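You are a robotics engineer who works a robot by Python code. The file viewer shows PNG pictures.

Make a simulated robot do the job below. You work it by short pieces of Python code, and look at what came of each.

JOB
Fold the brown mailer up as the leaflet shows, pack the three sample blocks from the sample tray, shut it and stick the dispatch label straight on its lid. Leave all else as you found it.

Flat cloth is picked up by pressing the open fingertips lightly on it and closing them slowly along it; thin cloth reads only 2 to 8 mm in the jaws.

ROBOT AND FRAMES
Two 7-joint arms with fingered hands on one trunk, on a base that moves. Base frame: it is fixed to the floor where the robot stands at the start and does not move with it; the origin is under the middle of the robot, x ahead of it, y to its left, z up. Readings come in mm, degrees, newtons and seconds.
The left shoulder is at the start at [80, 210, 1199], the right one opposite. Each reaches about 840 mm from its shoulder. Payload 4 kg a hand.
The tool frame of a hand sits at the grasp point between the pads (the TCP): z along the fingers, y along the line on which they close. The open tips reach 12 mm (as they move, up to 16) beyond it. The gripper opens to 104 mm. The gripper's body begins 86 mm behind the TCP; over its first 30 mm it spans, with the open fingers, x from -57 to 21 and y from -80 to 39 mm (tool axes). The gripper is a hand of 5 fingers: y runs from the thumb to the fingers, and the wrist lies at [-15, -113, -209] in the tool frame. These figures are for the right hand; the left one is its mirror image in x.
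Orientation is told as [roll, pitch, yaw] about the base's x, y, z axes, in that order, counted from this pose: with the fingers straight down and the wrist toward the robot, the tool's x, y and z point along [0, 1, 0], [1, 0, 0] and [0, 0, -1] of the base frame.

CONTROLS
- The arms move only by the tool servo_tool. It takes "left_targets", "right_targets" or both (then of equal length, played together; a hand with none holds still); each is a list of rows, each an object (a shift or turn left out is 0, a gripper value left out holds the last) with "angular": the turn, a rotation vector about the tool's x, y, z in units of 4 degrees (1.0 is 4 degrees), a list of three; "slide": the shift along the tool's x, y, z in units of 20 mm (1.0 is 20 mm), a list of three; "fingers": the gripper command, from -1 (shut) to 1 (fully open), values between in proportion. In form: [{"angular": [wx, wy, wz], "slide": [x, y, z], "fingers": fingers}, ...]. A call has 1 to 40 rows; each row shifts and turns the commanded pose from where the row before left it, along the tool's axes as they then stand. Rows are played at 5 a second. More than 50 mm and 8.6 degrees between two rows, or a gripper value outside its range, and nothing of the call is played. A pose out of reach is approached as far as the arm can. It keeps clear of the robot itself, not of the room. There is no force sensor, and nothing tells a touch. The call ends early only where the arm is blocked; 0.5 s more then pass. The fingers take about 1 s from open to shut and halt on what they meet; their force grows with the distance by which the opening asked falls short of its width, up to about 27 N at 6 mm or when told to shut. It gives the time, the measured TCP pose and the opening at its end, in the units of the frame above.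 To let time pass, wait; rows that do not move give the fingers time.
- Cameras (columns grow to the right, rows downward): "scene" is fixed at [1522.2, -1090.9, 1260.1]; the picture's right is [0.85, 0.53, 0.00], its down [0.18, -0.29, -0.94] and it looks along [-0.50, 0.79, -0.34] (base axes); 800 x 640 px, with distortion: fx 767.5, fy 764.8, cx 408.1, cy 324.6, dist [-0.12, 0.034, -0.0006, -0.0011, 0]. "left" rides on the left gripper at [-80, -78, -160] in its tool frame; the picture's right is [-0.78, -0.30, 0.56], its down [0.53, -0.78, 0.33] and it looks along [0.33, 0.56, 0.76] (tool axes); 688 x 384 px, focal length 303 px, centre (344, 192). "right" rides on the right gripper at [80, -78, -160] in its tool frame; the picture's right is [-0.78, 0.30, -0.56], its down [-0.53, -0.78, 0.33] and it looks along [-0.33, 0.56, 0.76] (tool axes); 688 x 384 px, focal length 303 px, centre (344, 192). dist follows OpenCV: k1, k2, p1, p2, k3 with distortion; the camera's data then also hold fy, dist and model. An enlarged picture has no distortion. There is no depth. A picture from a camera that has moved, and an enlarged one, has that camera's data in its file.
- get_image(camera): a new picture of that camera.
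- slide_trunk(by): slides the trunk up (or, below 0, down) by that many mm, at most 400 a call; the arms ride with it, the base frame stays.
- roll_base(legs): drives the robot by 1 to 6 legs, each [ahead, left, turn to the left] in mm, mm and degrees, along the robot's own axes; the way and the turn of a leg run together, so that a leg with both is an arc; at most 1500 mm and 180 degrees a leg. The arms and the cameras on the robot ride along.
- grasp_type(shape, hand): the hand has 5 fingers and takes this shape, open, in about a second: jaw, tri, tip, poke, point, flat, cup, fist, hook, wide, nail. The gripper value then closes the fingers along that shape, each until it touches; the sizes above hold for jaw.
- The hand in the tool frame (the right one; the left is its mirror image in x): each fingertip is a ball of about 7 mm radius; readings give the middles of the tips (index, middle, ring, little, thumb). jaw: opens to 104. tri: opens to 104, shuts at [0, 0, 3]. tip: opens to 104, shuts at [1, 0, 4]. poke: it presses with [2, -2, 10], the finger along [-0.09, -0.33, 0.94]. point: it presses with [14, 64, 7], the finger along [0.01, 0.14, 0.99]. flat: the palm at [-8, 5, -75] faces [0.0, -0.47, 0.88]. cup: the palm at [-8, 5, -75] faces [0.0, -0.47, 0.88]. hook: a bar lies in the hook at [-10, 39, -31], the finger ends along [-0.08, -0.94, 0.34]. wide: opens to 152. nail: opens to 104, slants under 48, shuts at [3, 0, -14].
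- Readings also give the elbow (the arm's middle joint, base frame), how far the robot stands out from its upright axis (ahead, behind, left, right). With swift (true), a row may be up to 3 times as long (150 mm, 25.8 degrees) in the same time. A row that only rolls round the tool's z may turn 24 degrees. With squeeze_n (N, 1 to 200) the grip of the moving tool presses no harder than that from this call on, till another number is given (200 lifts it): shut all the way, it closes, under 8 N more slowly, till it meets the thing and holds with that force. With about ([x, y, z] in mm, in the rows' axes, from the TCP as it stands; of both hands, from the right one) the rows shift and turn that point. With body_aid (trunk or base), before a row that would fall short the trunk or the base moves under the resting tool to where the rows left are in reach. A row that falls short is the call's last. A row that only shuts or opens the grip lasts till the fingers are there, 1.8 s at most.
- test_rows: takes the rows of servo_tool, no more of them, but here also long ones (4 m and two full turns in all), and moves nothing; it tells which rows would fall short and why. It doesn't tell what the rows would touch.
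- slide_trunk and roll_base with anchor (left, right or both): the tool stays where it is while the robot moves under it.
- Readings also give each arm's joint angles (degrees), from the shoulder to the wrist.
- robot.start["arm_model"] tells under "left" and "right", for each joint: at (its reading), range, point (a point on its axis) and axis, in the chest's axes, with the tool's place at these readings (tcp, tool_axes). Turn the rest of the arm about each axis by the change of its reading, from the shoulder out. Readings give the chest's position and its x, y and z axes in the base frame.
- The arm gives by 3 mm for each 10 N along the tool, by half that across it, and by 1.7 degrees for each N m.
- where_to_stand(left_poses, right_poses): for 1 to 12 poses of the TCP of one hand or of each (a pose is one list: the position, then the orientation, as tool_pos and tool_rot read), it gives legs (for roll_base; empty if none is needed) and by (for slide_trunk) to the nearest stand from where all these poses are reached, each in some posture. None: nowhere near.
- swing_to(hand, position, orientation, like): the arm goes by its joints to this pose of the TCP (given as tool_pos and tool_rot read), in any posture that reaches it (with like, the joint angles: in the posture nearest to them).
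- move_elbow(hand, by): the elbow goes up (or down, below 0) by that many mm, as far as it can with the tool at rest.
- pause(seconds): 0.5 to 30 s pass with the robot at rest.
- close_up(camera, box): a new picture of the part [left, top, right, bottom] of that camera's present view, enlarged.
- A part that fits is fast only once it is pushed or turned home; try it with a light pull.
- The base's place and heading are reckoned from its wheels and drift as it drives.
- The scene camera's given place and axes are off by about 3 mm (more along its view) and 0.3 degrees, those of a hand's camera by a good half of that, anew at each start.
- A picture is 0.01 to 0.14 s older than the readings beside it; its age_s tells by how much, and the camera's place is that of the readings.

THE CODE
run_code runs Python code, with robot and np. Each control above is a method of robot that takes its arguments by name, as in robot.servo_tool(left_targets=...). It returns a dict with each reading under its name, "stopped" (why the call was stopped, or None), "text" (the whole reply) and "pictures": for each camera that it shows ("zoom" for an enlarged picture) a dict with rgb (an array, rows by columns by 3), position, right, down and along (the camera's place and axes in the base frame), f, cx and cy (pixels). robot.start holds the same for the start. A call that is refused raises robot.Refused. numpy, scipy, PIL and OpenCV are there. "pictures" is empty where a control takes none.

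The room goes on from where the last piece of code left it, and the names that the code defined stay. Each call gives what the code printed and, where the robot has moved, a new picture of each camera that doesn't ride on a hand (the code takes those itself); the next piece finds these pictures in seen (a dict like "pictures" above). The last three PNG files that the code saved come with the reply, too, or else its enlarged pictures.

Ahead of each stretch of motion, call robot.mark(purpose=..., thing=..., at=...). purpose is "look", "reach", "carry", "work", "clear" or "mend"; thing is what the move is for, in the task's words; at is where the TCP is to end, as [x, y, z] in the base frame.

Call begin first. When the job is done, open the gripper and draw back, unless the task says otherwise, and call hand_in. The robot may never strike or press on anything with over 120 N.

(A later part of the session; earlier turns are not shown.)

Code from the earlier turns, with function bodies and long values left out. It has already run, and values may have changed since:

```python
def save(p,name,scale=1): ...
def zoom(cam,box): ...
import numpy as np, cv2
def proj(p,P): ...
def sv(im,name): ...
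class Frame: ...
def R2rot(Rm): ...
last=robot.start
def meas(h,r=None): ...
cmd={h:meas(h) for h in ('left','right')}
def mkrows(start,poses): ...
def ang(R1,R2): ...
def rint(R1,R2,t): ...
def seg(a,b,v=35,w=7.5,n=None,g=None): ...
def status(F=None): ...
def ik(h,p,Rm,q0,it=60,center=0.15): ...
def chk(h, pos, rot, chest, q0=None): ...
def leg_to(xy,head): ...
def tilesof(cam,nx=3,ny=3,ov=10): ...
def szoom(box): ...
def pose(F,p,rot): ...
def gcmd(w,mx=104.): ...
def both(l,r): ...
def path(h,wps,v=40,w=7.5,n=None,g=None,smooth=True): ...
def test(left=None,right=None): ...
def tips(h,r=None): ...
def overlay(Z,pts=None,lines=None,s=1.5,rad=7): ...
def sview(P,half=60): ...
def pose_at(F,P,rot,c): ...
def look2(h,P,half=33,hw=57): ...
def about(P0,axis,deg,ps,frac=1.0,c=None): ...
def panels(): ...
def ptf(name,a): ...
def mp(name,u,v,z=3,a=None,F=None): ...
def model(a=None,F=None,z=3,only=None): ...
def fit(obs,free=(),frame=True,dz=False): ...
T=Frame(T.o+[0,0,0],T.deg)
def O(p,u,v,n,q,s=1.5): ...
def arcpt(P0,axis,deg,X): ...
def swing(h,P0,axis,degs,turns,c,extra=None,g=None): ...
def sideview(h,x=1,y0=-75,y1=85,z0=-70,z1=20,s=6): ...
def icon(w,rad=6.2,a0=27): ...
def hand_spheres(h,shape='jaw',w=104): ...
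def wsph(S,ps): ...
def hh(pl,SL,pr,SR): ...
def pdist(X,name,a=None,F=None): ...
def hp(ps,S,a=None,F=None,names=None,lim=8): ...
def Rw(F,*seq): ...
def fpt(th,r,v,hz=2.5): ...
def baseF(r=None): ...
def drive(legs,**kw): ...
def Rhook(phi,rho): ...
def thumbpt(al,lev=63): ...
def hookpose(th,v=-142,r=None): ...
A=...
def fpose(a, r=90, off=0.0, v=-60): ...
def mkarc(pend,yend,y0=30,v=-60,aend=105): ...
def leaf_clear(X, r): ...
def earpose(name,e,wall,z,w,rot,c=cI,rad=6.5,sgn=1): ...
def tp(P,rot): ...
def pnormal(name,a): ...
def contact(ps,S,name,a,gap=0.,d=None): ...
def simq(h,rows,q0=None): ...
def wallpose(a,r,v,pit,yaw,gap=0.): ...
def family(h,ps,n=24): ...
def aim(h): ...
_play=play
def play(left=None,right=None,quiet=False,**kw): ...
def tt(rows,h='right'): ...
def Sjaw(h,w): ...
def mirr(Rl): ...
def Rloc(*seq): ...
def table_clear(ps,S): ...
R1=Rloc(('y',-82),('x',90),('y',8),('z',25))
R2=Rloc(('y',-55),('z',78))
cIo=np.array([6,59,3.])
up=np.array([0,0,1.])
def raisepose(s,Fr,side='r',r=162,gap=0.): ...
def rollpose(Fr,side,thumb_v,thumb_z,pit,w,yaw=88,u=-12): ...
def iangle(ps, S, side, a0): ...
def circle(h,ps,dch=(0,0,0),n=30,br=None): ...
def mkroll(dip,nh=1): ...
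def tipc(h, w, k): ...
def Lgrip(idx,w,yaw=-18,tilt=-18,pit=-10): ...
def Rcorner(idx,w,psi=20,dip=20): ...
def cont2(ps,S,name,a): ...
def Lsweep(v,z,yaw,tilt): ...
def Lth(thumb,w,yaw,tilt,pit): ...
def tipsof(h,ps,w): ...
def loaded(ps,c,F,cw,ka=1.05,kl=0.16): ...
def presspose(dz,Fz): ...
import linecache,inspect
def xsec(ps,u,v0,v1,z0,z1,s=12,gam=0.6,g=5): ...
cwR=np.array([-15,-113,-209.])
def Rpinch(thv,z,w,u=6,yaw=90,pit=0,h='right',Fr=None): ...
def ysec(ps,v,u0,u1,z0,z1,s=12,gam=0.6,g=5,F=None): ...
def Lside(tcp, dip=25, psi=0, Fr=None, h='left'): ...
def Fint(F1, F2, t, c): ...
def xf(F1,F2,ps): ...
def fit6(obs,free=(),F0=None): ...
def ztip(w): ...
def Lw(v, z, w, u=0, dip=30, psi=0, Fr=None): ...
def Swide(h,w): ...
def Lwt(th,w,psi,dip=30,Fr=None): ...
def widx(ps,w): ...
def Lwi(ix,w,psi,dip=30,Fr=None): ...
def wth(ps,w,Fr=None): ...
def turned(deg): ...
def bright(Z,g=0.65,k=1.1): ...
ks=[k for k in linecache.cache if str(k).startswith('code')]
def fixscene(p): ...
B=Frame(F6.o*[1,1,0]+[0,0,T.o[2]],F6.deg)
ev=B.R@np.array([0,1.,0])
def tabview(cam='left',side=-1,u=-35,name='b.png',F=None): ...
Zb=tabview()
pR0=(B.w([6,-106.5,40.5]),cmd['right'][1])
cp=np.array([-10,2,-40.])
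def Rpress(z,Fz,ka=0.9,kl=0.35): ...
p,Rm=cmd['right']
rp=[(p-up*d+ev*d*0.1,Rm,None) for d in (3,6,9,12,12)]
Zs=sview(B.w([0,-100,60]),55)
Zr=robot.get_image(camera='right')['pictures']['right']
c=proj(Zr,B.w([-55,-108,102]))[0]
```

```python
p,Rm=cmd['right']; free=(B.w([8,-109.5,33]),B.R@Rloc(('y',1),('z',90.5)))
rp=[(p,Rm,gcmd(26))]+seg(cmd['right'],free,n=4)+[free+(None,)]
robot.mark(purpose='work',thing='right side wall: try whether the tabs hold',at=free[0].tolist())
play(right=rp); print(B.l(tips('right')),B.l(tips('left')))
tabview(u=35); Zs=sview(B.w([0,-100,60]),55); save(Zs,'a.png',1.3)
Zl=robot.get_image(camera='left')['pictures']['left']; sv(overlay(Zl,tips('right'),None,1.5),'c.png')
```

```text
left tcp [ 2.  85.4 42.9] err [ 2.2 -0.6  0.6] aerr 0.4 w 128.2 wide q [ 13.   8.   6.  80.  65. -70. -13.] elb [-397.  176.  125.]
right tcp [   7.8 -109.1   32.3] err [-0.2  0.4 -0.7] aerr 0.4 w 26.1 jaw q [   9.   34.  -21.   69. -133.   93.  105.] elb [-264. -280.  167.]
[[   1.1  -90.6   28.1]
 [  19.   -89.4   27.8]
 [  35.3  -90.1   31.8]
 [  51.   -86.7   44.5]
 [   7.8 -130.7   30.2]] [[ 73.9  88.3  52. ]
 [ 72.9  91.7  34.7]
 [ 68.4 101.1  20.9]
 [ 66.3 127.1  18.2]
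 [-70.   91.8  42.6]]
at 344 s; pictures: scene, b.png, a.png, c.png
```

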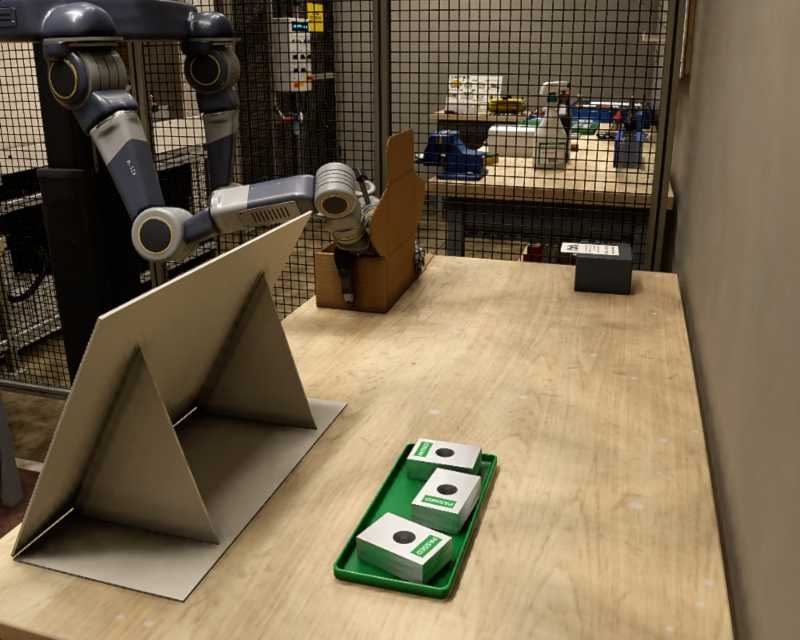

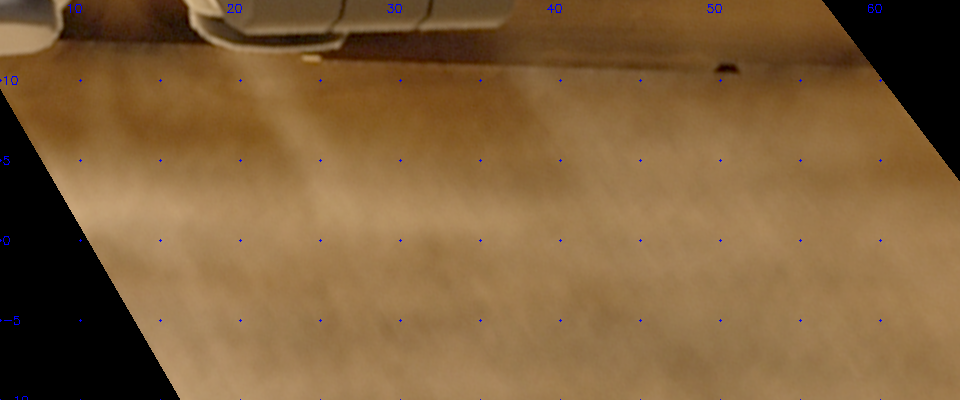

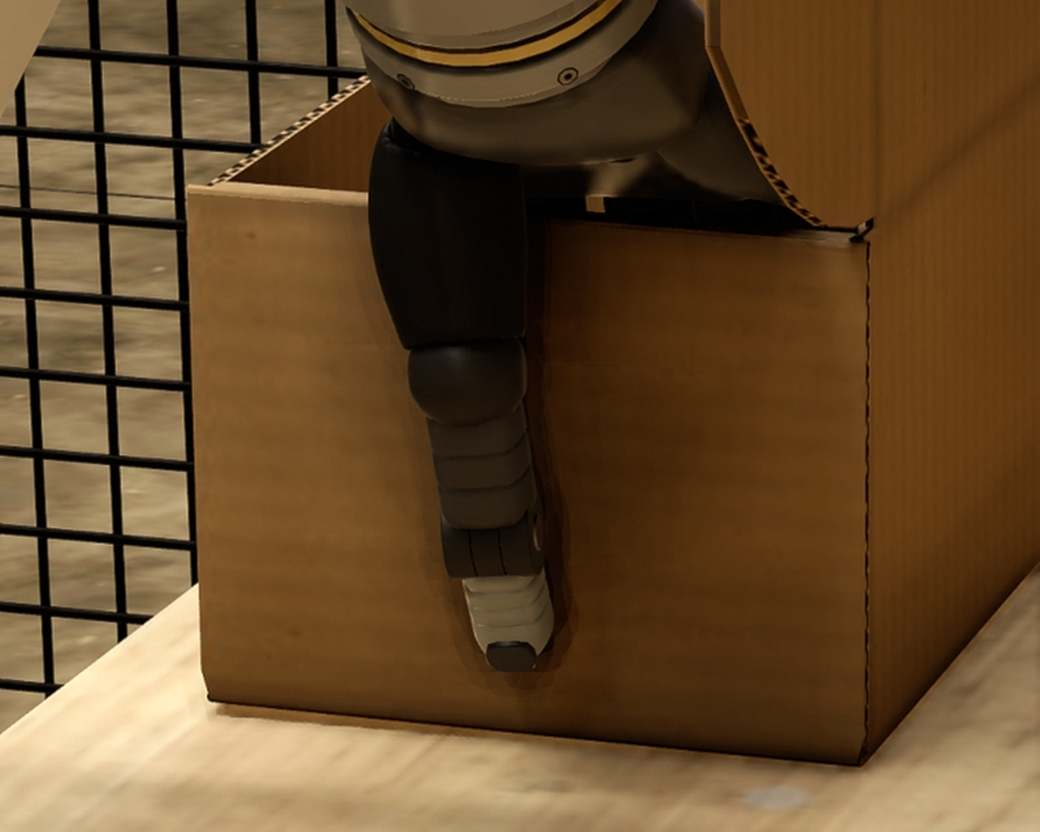

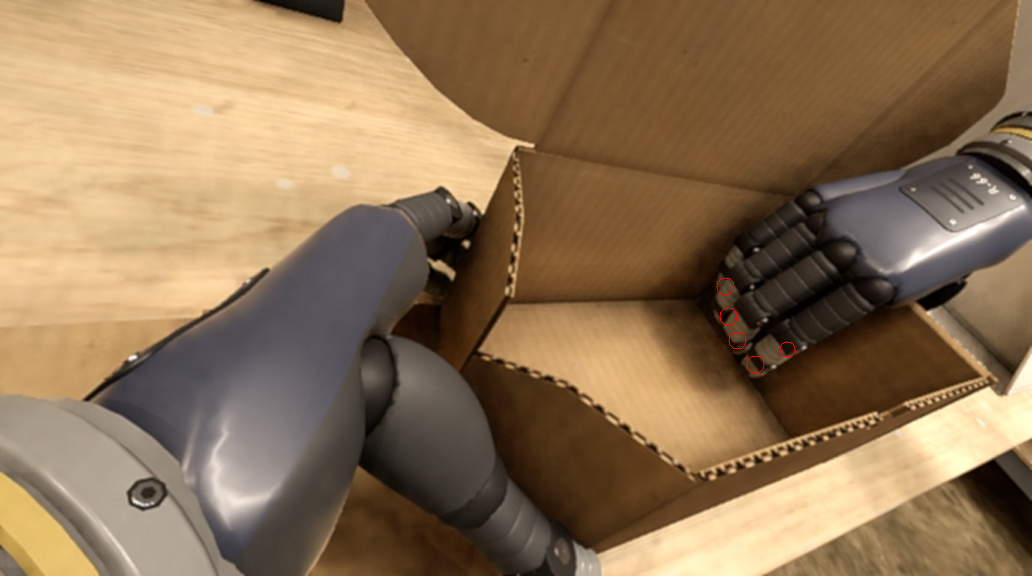

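```python
A.update(F=91,K=91,Sr=90,Pr=88,Ir=92,EFl=60,EKl=75); B=Frame(B.w([0,-8,0]),B.deg)
Zs=sview(B.w([20,20,110]),110); sv(overlay(Zs,None,model(z=0),1.5),'a.png')
Zr=robot.get_image(camera='right')['pictures']['right']; sv(overlay(Zr,None,model(),1.5),'c.png')
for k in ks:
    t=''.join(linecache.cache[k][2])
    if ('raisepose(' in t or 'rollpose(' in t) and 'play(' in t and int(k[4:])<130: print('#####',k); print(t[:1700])
print(R2rot(R1),R2rot(R2),cIo)
```

```text
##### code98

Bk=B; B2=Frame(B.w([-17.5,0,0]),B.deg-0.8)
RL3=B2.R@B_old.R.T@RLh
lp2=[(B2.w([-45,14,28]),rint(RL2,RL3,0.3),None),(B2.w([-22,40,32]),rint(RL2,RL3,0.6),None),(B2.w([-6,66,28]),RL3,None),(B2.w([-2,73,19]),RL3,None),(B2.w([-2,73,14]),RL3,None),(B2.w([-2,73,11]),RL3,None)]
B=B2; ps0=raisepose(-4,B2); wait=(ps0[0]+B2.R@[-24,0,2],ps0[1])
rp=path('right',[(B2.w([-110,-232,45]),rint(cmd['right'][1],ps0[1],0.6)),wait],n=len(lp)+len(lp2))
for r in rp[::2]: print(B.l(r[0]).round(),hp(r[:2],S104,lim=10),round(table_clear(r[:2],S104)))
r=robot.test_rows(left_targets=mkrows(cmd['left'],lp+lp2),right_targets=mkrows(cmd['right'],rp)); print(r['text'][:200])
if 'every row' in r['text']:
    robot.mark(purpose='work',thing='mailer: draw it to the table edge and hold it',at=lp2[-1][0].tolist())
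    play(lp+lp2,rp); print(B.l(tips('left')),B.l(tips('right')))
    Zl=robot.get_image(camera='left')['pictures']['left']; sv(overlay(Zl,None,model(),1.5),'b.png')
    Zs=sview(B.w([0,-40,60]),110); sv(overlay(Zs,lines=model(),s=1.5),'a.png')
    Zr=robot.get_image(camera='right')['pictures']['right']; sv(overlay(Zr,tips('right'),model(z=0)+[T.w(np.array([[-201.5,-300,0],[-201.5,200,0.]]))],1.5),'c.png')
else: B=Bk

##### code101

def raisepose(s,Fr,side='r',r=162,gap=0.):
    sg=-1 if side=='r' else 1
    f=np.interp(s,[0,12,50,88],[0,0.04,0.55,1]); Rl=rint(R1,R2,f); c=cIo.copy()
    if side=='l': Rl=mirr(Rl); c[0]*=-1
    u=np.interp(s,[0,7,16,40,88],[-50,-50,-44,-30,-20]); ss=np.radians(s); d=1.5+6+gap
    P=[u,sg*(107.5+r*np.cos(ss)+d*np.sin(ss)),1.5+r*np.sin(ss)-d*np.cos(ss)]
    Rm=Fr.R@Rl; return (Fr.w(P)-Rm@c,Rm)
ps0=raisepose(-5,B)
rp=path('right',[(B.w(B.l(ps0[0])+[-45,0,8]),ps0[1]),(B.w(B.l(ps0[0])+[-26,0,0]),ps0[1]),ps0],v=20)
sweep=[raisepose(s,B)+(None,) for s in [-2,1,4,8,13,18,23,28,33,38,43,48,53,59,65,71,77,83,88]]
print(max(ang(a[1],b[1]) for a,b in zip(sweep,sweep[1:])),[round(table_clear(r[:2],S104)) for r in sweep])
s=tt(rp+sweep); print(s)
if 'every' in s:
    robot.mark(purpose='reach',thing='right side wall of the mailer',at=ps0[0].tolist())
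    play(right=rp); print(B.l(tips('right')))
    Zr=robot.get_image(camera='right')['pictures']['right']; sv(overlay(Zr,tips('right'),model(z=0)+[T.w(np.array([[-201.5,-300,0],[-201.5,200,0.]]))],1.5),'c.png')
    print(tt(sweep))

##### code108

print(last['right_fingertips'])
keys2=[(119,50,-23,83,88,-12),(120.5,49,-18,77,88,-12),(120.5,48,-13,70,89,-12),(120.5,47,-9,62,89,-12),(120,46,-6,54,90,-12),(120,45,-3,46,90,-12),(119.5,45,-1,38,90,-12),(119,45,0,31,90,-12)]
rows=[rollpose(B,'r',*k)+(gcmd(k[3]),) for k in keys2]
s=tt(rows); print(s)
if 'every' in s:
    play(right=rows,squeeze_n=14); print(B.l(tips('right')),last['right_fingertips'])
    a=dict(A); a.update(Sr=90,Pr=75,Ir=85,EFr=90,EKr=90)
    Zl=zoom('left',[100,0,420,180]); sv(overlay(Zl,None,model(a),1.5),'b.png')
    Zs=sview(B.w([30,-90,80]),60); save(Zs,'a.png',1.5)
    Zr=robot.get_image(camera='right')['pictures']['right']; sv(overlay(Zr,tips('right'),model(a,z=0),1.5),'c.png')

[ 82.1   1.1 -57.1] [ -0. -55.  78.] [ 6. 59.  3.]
at 344 s; pictures: a.png, c.png
```

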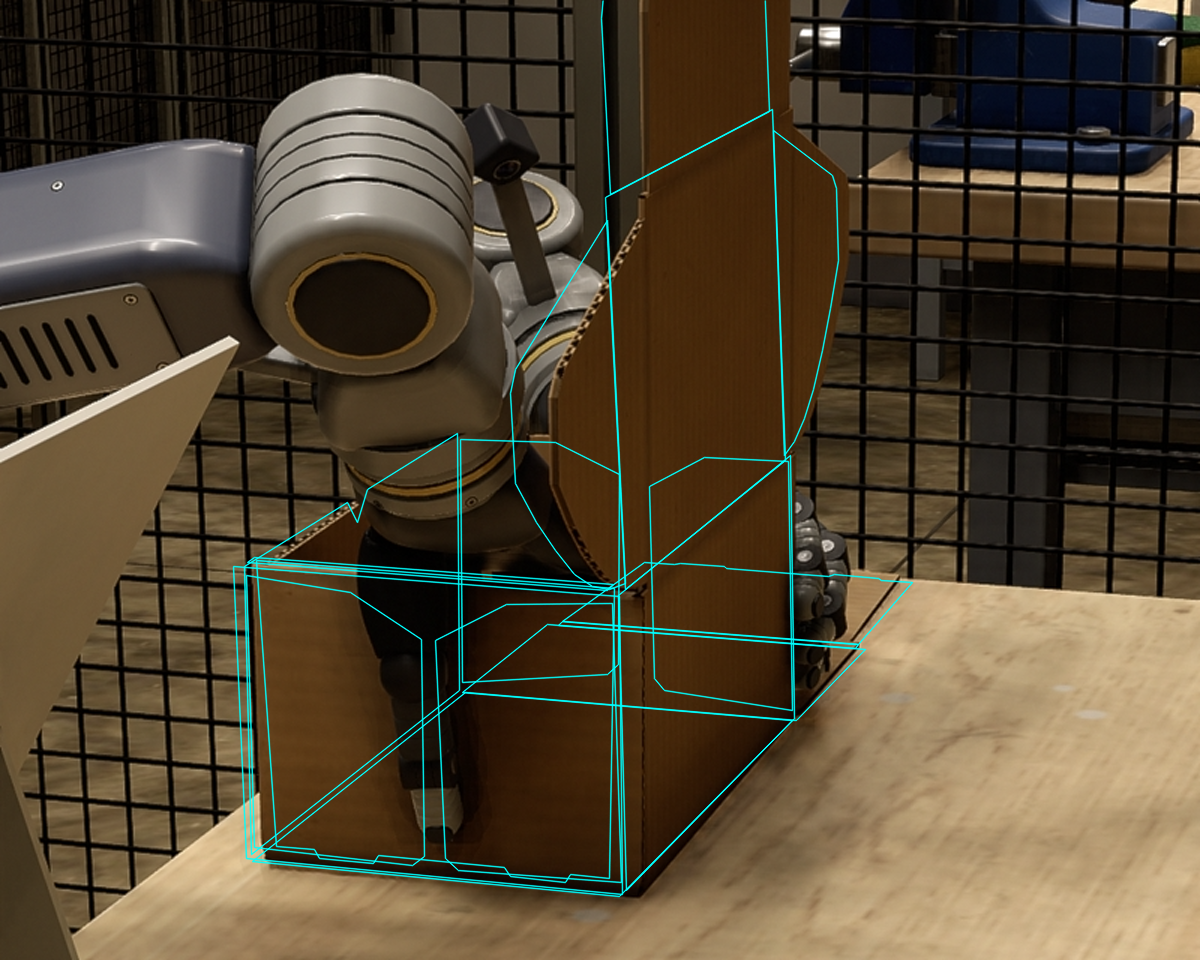

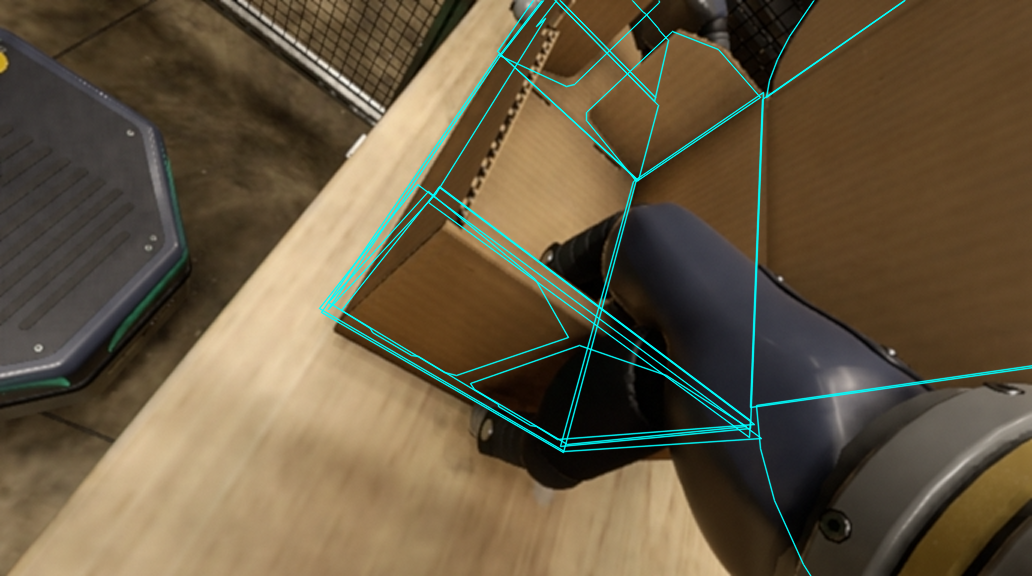

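```python
obs=[O(Zs,640,897,'base',(68.5,-109,0)),O(Zs,263,864,'base',(-68.5,-109,1)),O(Zs,642,595,'Sr',(68.5,-211.5,0)),O(Zs,251,569,'Sr',(-68.5,-211.5,0)),O(Zs,899,577,'Il',(61,319.5,1.5)),O(Zs,555,388,'Wr',(256,-191.5,1.5)),O(Zs,552,487,'Wr',(228,-191.5,1.5)),O(Zs,642,194,'D',(300,-97,1.5)),O(Zs,792,108,'D',(300,97,0)),
O(Zr,334,328,'base',(-68.5,-109,1)),O(Zr,446,219,'Sr',(-68.5,-211.5,1.5)),O(Zr,767,97,'K',(170,104.5,3)),O(Zr,672,32,'EKl',(151,167.5,1.5)),
O(Zl,519,148,'K',(170,104.5,1.5)),O(Zl,510,295,'EKl',(151,167.5,1.5)),O(Zl,698,476,'F',(-170,104.5,1.5)),O(Zl,478,355,'EFl',(-151,167.5,1.5)),O(Zl,990,379,'F',(-170,-104.5,1.5))]
F6,a6=fit6(obs,free=('F','K','D','EKl','EFl','Sr'))
B=Frame(F6.o*[1,1,0]+[0,0,T.o[2]],F6.deg); A.update({k:a6[k] for k in ('F','K','D','EKl','EFl','Sr')}); eu=B.R@np.array([1.,0,0]); ev=B.R@np.array([0,1.,0])
print(B.l(tips('left')),B.l(tips('right')),B.l(cmd['right'][0]),B.l(cmd['left'][0]))
Bt=Frame(T.w([-115,92,0]),T.deg+12.5)
print([T.l(Bt.w(q)).round() for q in ((-62,270,0),(-67,107,0),(-68,211,0),(61,320,0),(6,-104,0))])
ts=[0,0,0.04,0.14,0.3,0.5,0.7,0.86,0.96,1]
Rh=(B.w([5,-104.5,33]),B.R@Rloc(('z',90.5))); Lh=cmd['left']
Fs=[Fint(B,Bt,t,[0,0,0]) for t in ts]
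rp=[xf(B,Fq,Rh)+(-1,) for Fq in Fs]; lp=[xf(B,Fq,Lh)+(None,) for Fq in Fs]
print(tt(rp),tt(lp,'left'))
ps0=raisepose(-5,Bt,'l'); print(T.l(ps0[0]),table_clear(ps0,Sjaw('left',104)))
sweep=[raisepose(s,Bt,'l')+(None,) for s in [-2,1,4,8,13,18,23,28,33,38,43,48,53,59,65,71,77,83,88]]
rows=seg(cmd['left'],ps0)+sweep
for q,e,P in simq('left',rows)[::4]: print(q.round(),round(e,1),T.l(P[3]).round())
```

```text
fit [-99.7  88.5   1.7] turn 1.54 roll -0.1 pitch 0.4 {'F': 90.8, 'K': 90.7, 'D': -0.6, 'EKl': 74.3, 'EFl': 55.5, 'Sr': 90.8} res [1.1 1.5 0.5 1.4 0.1 1.5 1.5 0.4 0.5 4.2 1.1 0.7 2.8 1.  1.6 0.8 0.7 1.3]
[[ 72.2  98.2  52. ]
 [ 71.3 101.6  34.7]
 [ 67.2 111.2  20.9]
 [ 65.8 137.2  18.2]
 [-71.5 106.2  42.6]] [[  -6.1  -78.3   28.1]
 [  11.8  -77.6   27.8]
 [  28.1  -78.8   31.8]
 [  43.9  -76.    44.5]
 [  -0.6 -118.6   30.2]] [  0.2 -97.4  33. ] [-1.8 98.2 42.3]
[array([-234.,  342.,    0.]), array([-204.,  182.,    0.]), array([-227.,  283.,    0.]), array([-125.,  418.,    0.]), array([-87.,  -8.,   0.])]
every row is in reach every row is in reach
[-246.1  289.   -24.5] 14.570370519167124
[ 14.   1.   7.  84.  69. -63. -14.] 0.0 [-535.  270.  125.]
[ 24. -23.   1.  90.  98. -40. -35.] 0.0 [-644.  222.  157.]
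[ 65. -38. -10.  82. 115. -52. -60.] 0.0 [-607.   95.  202.]
[ 71. -43.  -8.  85. 116. -55. -60.] 0.0 [-593.   71.  218.]
[ 65. -36.  -4.  85. 114. -67. -64.] 0.0 [-603.  105.  193.]
[ 51. -20.   3.  81. 112. -82. -74.] 0.0 [-596.  179.  151.]
[ 35.  -6.  11.  80. 104. -94. -82.] 0.0 [-561.  243.  129.]
[  34.    8.    1.   81.   92. -101.  -90.] 0.0 [-500.  289.  125.]
at 344 s; pictures: scene
```

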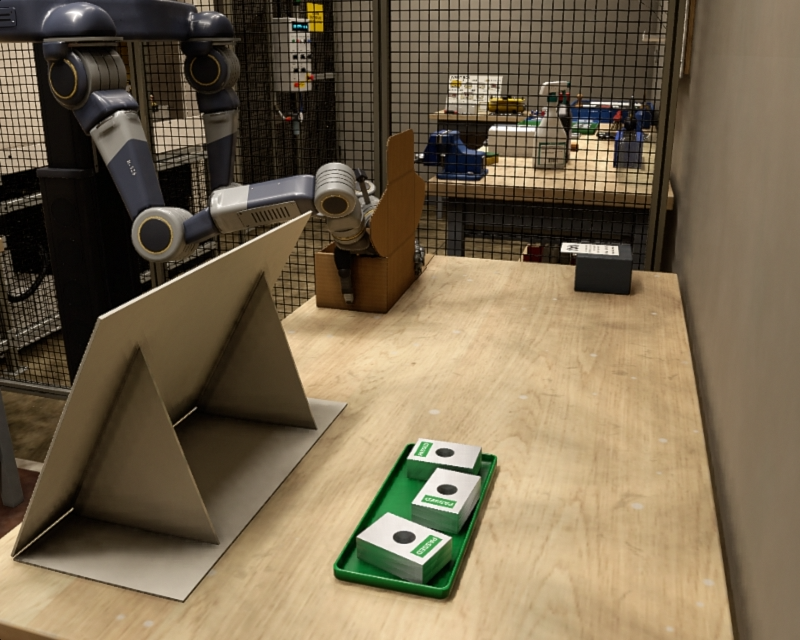

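```python
robot.mark(purpose='carry',thing='mailer: swing its left side over the table edge',at=rp[-1][0].tolist())
play(lp,rp,quiet=True); B=Bt; eu=B.R@np.array([1.,0,0]); ev=B.R@np.array([0,1.,0]); status(); print(B.l(tips('left'))[[0,4]],B.l(tips('right'))[[0,4]])
p,Rm=cmd['right']; rp=[(p+(-up*17-ev*3)*f,Rm,None) for f in (0.3,0.6,0.85,1)]
tr=[(118,150,0),(136,146,1),(152,120,2),(160,84,3),(161,56,4),(156,44,4),(144,44,4),(131,44,4),(118,44,4),(105,44,4),(94,44,4),(86,44,4),(80,44,4),(80,44,4)]
lp=[cmd['left']+(None,)]*2+[cmd['left']+(1.0,)]+[Lw(v,48 if k<2 else 52,w,u=-1.5,psi=ps_)+(gcmd(w,152),) for k,(v,w,ps_) in enumerate(tr)]
s=tt(lp,'left'); print(s)
if 'every' in s:
    robot.mark(purpose='work',thing='left corner ears of the mailer: fold in past square',at=lp[-1][0].tolist())
    _play(lp,rp); print(B.l(tips('left')),B.l(tips('right')))
    a2=dict(A,EFl=128,EKl=128,F=88,K=88)
    Zl=robot.get_image(camera='left')['pictures']['left']; sv(overlay(Zl,tips('left'),model(a2,z=0),1.5),'b.png')
    Zr=robot.get_image(camera='right')['pictures']['right']; sv(overlay(Zr,tips('left'),model(a2,z=0),1.5),'c.png')
    Zs=sview(B.w([0,20,110]),110); sv(overlay(Zs,None,model(a2,z=0),1.5),'a.png')
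```

```text
left tcp [ 1.6 96.6 42.5] err [ 3.4 -1.6  0.2] aerr 0.2 w 127.3 wide q [ 12.  -6.   5.  93.  65. -58.  -8.] elb [-409.  264.  129.]
right tcp [   4.2 -104.6   32.1] err [-0.8 -0.1 -0.9] aerr 0.6 w 3.6 jaw q [   8.   41.  -23.   58. -128.   97.   92.] elb [-277. -216.  189.]
[[ 73.6  97.2  51.3]
 [-70.2 105.3  42.6]] [[  -2.5  -96.8   28. ]
 [   3.3 -115.1   30.3]]
every row is in reach
left tcp [-2.  82.8 51.2] err [-0.6 -1.3  0.3] aerr 0.5 w 36.4 wide q [ 11. -10.   1.  98.  61. -47.  -0.] elb [-427.  268.  136.]
right tcp [   3.6 -105.8   31.1] err [-1.4  1.7 15.1] aerr 1.2 w 4.3 jaw q [   8.   41.  -23.   57. -128.   96.   91.] elb [-279. -216.  186.]
[[ 21.7  78.6  54.9]
 [ 25.8  86.9  40.5]
 [ 27.   98.5  28.5]
 [ 28.2 116.3  20.8]
 [-23.9  79.4  50.5]] [[  -3.1  -98.    27. ]
 [  13.   -98.    28.8]
 [  30.1  -97.9   30.9]
 [  45.3  -97.4   43.8]
 [   2.8 -116.3   29.2]]
at 350 s; pictures: scene, b.png, c.png, a.png
```

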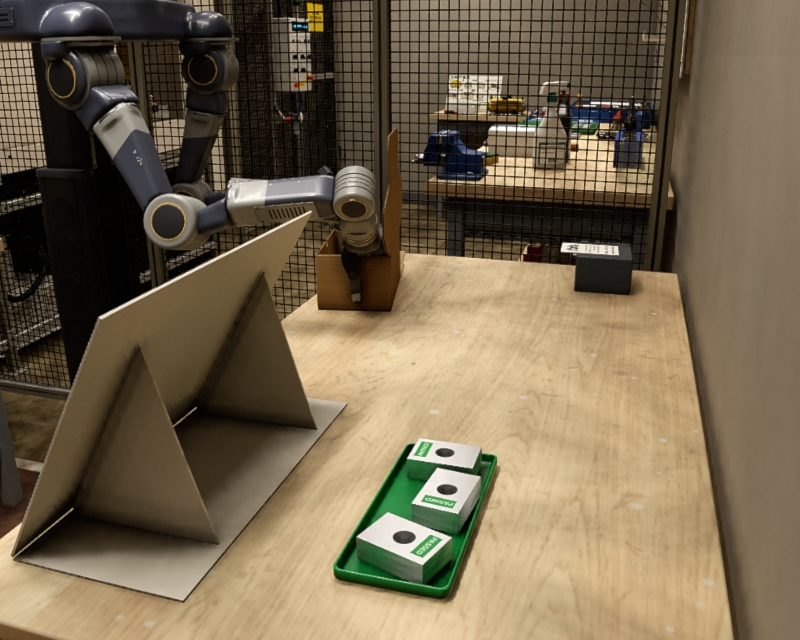

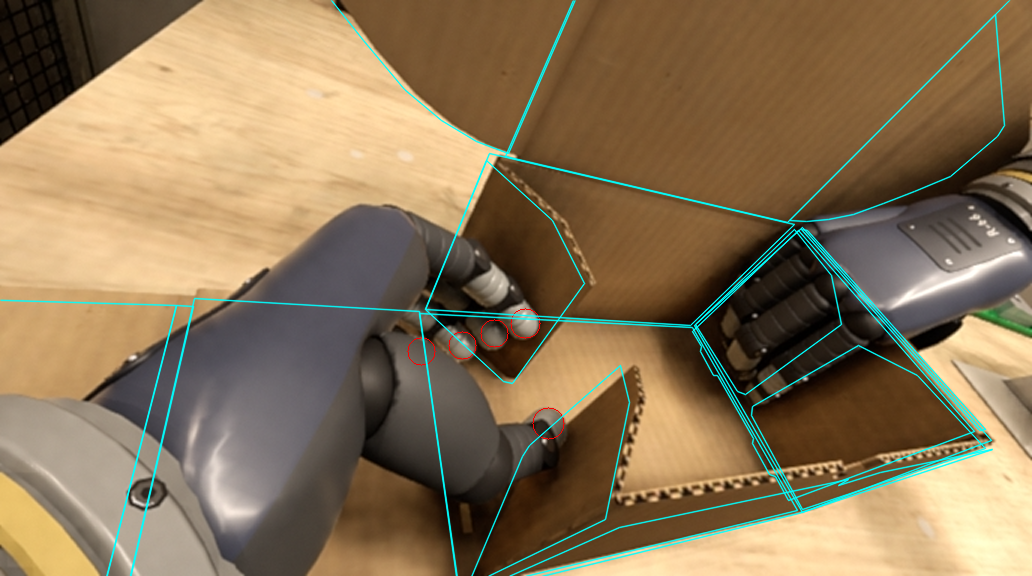

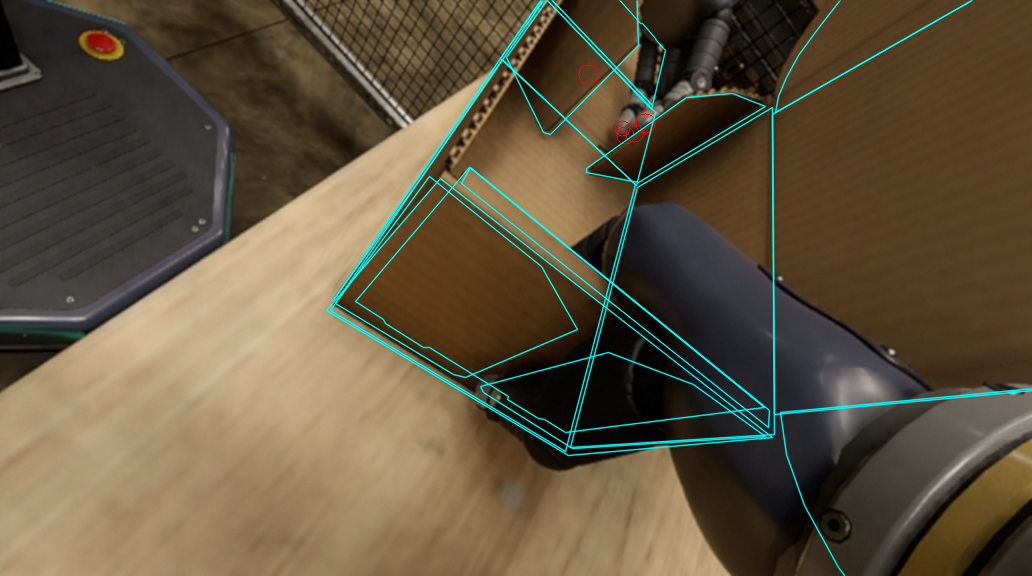

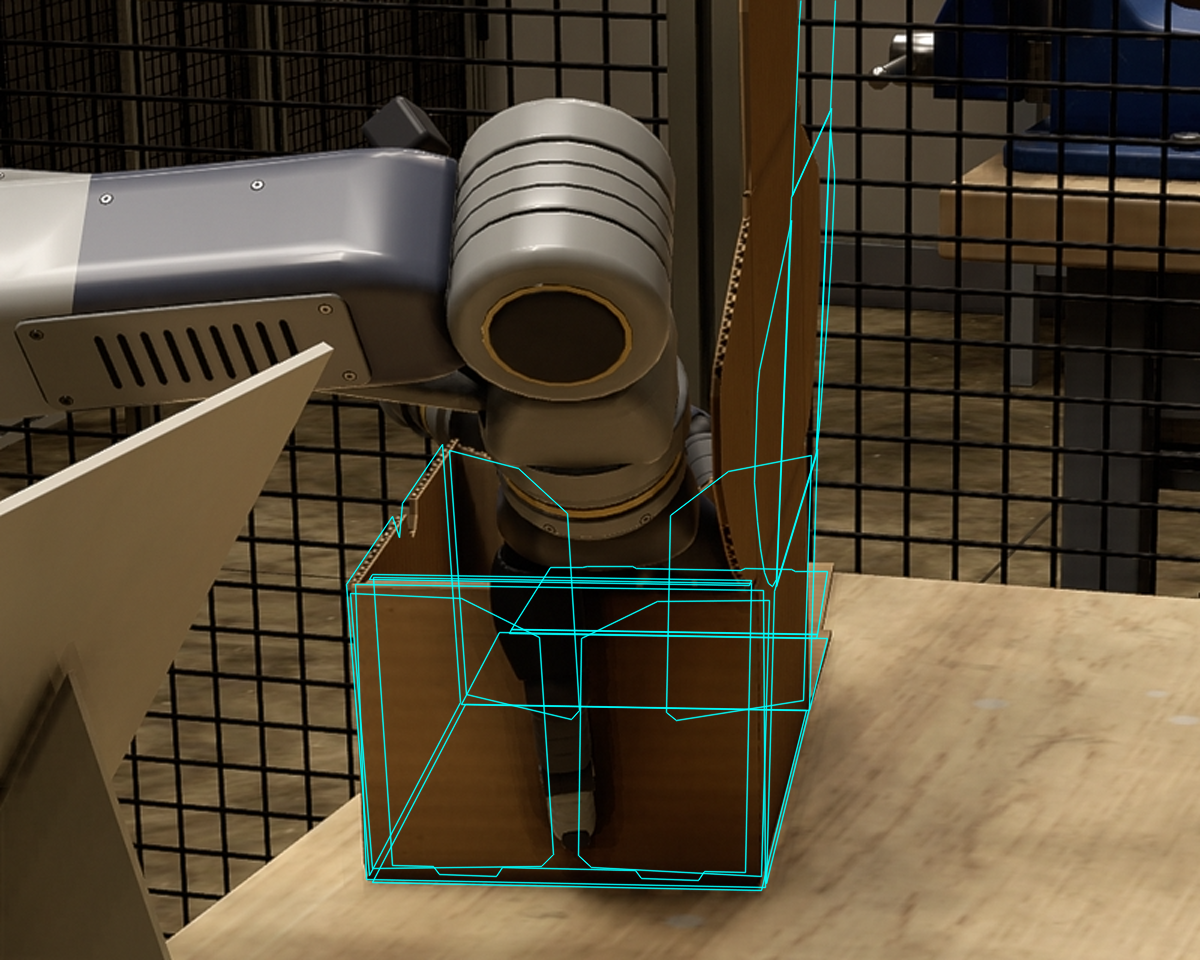

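```python
A.update(EFl=86,EKl=86,F=89,K=89)
ps0=raisepose(-5,B,'l'); Rr=ps0[1]; ix0=widx(ps0,104); print(ix0,ang(Rr,Lside([0,0,0],8,57)[1]))
def Lat(ix,w,Rm): return (B.w(ix)-Rm@np.array([-6,w/2+7,3.]),Rm)
Rc=cmd['left'][1]
wp=[Lw(128,56,44,u=-1.5,psi=4),Lat([8,195,72],70,rint(Rc,Rr,0.2)),Lat([-50,246,76],104,rint(Rc,Rr,0.55)),Lat([-98,267,58],104,rint(Rc,Rr,0.85)),Lat([-102,270,12],104,Rr),Lat([-90,270,-19],104,Rr),Lat([-74,269,ix0[2]],104,Rr)]
lp=path('left',wp,v=30); n=len(lp)
ws=[min(104,44+16*max(0,k-1)) for k in range(n)]; lp=[r[:2]+(gcmd(w,152),) for r,w in zip(lp,ws)]
for r,w in zip(lp,ws): print(widx(r,w),wth(r,w),{k:v[0] for k,v in hp(r[:2],Sjaw('left',w),lim=12).items()},round(table_clear(r[:2],Sjaw('left',w))))
sweep=[raisepose(s,B,'l')+(None,) for s in [-2,1,4,8,13,18,23,28,33,38,43,48,53,59,65,71,77,83,88]]
r=robot.test_rows(left_targets=mkrows(cmd['left'],lp+[ps0+(None,)]+sweep)); print(r['text'][:700])
print([round(table_clear(r[:2],Sjaw('left',104))) for r in sweep])
for s_,r in list(zip([-2,1,4,8,13,18,23,28,33,38,43,48,53,59,65,71,77,83,88],sweep))[::2]: print(s_,{k:v for k,v in hp(r[:2],Sjaw('left',104),dict(A,Sl=s_),lim=10).items()})
```

```text
[-50.  268.2 -20.1] 1.1152015761552487
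[ 27.9 110.3  57.1] [-30.6 109.4  51.5] {'EFl': -6.5, 'EKl': -4.3} 19
[ 22.4 139.5  60.9] [-36.1 136.7  55. ] {} 23
[ 15.8 169.1  66.9] [-57.9 158.4  59.9] {} 28
[  7.2 198.1  72.3] [-80.6 176.4  64.1] {} 32
[-12.  217.1  74.1] [-111.1  178.6   64.5] {} 32
[-34.4 236.7  75.5] [-138.4  180.4   65.2] {} 38
[-59.2 250.4  72.6] [-155.4  181.6   62.7] {} 47
[-79.9 259.6  64.9] [-167.   179.4   56.2] {} 58
[-98.4 267.3  53.4] [-175.4  177.4   46.6] {} 72
[-101.   269.4   22.8] [-169.4  172.5   17.9] {} 66
[-95.  270.   -6.1] [-160.2  170.9  -10.2] {} 59
[-74.  269.  -20.1] [-139.2  169.9  -24.1] {} 38
left hand would fall short: row 9, 10 (row 9: the arm would meet the robot's body; short by 9.0 mm and 4.0 degrees; another posture of the arm reaches the last pose; with body_aid the robot looks for a place from which the rows are in reach)
left fingertips at the last pose, as now bent (base frame): [[579.0, 194.0, 931.0], [592.0, 204.0, 935.0], [603.0, 215.0, 939.0], [609.0, 232.0, 947.0], [564.0, 219.0, 893.0]]
[15, 15, 16, 15, 15, 13, 21, 29, 41, 53, 62, 59, 55, 51, 47, 45, 47, 53, 58]
-2 {'Il': (-2.8, [-8, 52, -12])}
4 {'Il': (-2.6, [-8, 52, -12])}
13 {'Il': (-3.5, [-8, 52, -12])}
23 {'Il': (-0.4, [-8, 52, -12])}
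33 {'Il': (0.2, [-6, 59, 3])}
43 {'Il': (0.2, [-6, 59, 3])}
53 {'Il': (0.2, [-6, 59, 3])}
65 {'Il': (0.2, [-6, 59, 3])}
77 {'Il': (0.2, [-6, 59, 3])}
88 {'Il': (0.2, [-6, 59, 3])}
at 350 s; pictures: scene
```

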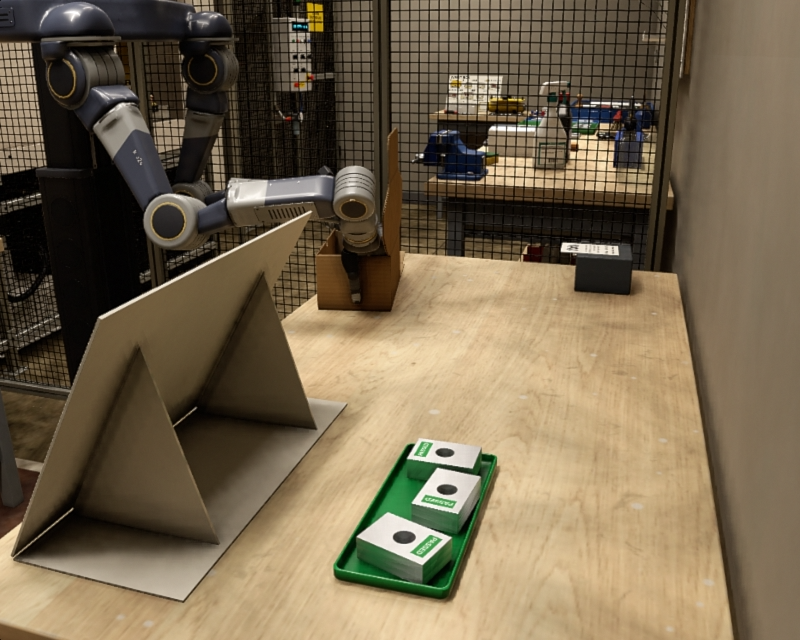

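```python
def raiseL(s,psi=38,r=162,Fr=None):
    Fr=Fr or B; f=np.interp(s,[0,12,50,88],[0,0.04,0.55,1]); Rm=rint(Lside([0,0,0],8,psi,Fr)[1],Fr.R@mirr(R2),f); c=np.array([-6,59,3.])
    u=np.interp(s,[0,7,16,40,88],[-49,-49,-44,-30,-20]); ss=np.radians(s); d=7.5
    return (Fr.w([u,107.5+r*np.cos(ss)+d*np.sin(ss),1.5+r*np.sin(ss)-d*np.cos(ss)])-Rm@c,Rm)
SS=[-2,1,4,8,13,18,23,28,33,38,43,48,53,59,65,71,77,83,88]
for psi in (44,38,30):
    ps0=raiseL(-5,psi); Rr=ps0[1]
    wp=[Lw(128,56,44,u=-1.5,psi=4),Lat([8,195,72],70,rint(Rc,Rr,0.2)),Lat([-48,246,76],104,rint(Rc,Rr,0.6)),Lat([-88,266,62],104,rint(Rc,Rr,0.9)),Lat([-92,270,14],104,Rr),Lat([-86,270,-18],104,Rr),Lat([-74,269,-20],104,Rr)]
    lp=path('left',wp,v=30); n=len(lp); ws=[min(104,44+16*max(0,k-1)) for k in range(n)]; lp=[r[:2]+(gcmd(w,152),) for r,w in zip(lp,ws)]
    sweep=[raiseL(s,psi)+(None,) for s in SS]
    s=tt(lp+[ps0+(None,)]+sweep,'left'); print(psi,s,max(ang(a[1],b[1]) for a,b in zip(sweep,sweep[1:])))
    if 'every' in s: break
for r,w in zip(lp,ws): print(widx(r,w),wth(r,w),{k:v[0] for k,v in hp(r[:2],Sjaw('left',w),lim=14).items()},round(table_clear(r[:2],Sjaw('left',w))))
print([round(table_clear(r[:2],Sjaw('left',104))) for r in sweep])
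for s_,r in list(zip(SS,sweep))[::2]: print(s_,{k:v for k,v in hp(r[:2],Sjaw('left',104),dict(A,Sl=s_),lim=10).items()})
```

```text
44 every row is in reach 7.656401837539004
[ 27.9 108.7  56.9] [-30.6 107.8  51.4] {'EFl': -7.6, 'EKl': -5.8} 19
[ 24.1 136.2  60.2] [-34.5 134.3  54.4] {} 22
[ 18.6 163.4  65.7] [-55.4 155.8  59.1] {} 27
[ 13.  191.6  71.3] [-76.1 176.4  63.6] {} 32
[ -3.9 212.1  73.6] [-106.2  183.2   64.6] {} 32
[-25.6 231.8  75.2] [-135.2  187.3   65.1] {} 33
[-52.1 248.2  74.6] [-156.1  191.9   64.7] {} 43
[-72.6 258.6  67.5] [-169.7  191.    58.5] {} 52
[-88.6 266.7  54.3] [-179.2  190.3   46.8] {} 61
[-91.  269.   25.8] [-178.3  188.9   19.1] {} 56
[-88.9 270.   -2.3] [-174.8  188.3   -8.6] {} 53
[-74. 269. -20.] [-159.9  187.3  -26.3] {} 38
[14, 14, 14, 13, 13, 12, 20, 28, 41, 54, 66, 65, 60, 55, 50, 47, 49, 53, 58]
-2 {'Il': (-4.3, [-8, 52, -12])}
4 {'Il': (-3.7, [-8, 52, -12])}
13 {'Il': (-2.8, [-8, 52, -12])}
23 {'Il': (0.2, [-6, 59, 3])}
33 {'Il': (0.2, [-6, 59, 3])}
43 {'Il': (0.2, [-6, 59, 3])}
53 {'Il': (0.2, [-6, 59, 3])}
65 {'Il': (0.2, [-6, 59, 3])}
77 {'Il': (0.2, [-6, 59, 3])}
88 {'Il': (0.2, [-6, 59, 3])}
at 350 s; pictures: scene
```

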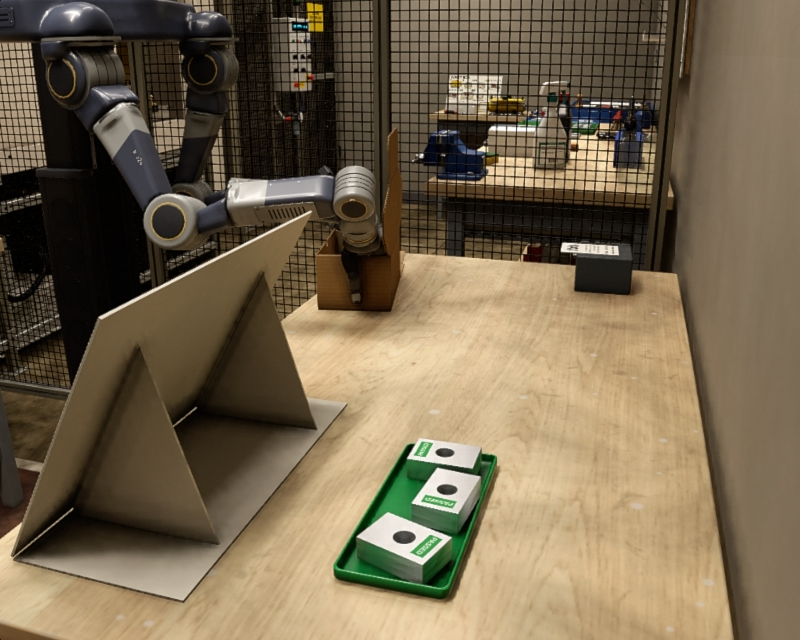

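```python
p,Rm=cmd['right']; rp=[(p,Rm,None)]*3+[(p+up*1,Rm,gcmd(15))]
robot.mark(purpose='reach',thing='left side wall of the mailer',at=lp[-1][0].tolist())
_play(lp,rp); print(B.l(tips('left')),B.l(tips('right')),last['left_fingertips'])
Zl=robot.get_image(camera='left')['pictures']['left']; sv(overlay(Zl,tips('left'),model(z=0)+[T.w(np.array([[-201.5,100,0],[-201.5,400,0.]]))],1.5),'b.png')
Zr=robot.get_image(camera='right')['pictures']['right']; sv(overlay(Zr,tips('left'),model(),1.5),'c.png')
Zs=sview(B.w([0,20,110]),110); sv(overlay(Zs,None,model(z=0),1.5),'a.png')
```

```text
left tcp [-118.1  230.4  -28.6] err [ 1.  -0.4 -3.1] aerr 0.3 w 99.9 wide q [ 73. -34.   2.  78. 100. -73. -52.] elb [-446.  106.  191.]
right tcp [   6.3 -107.8   23.5] err [ 1.3 -0.3  6.5] aerr 1.2 w 15.9 jaw q [   8.   41.  -21.   57. -129.   95.   90.] elb [-280. -212.  186.]
[[ -73.6  267.9  -22.9]
 [ -74.2  269.4  -39.8]
 [ -79.   273.3  -56.6]
 [ -93.9  287.2  -68.3]
 [-159.9  188.3  -28.4]] [[   0.1  -94.1   19.1]
 [  16.9  -94.2   19.9]
 [  33.   -92.4   24.4]
 [  48.4  -90.3   36.3]
 [   6.8 -123.9   21.4]] [[-6.1, 58.1, 2.9], [10.8, 58.7, 3.8], [28.3, 58.0, -0.1], [42.6, 56.8, -18.7], [-0.4, -59.3, 1.4]]
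at 355 s; pictures: scene, b.png, c.png, a.png
```

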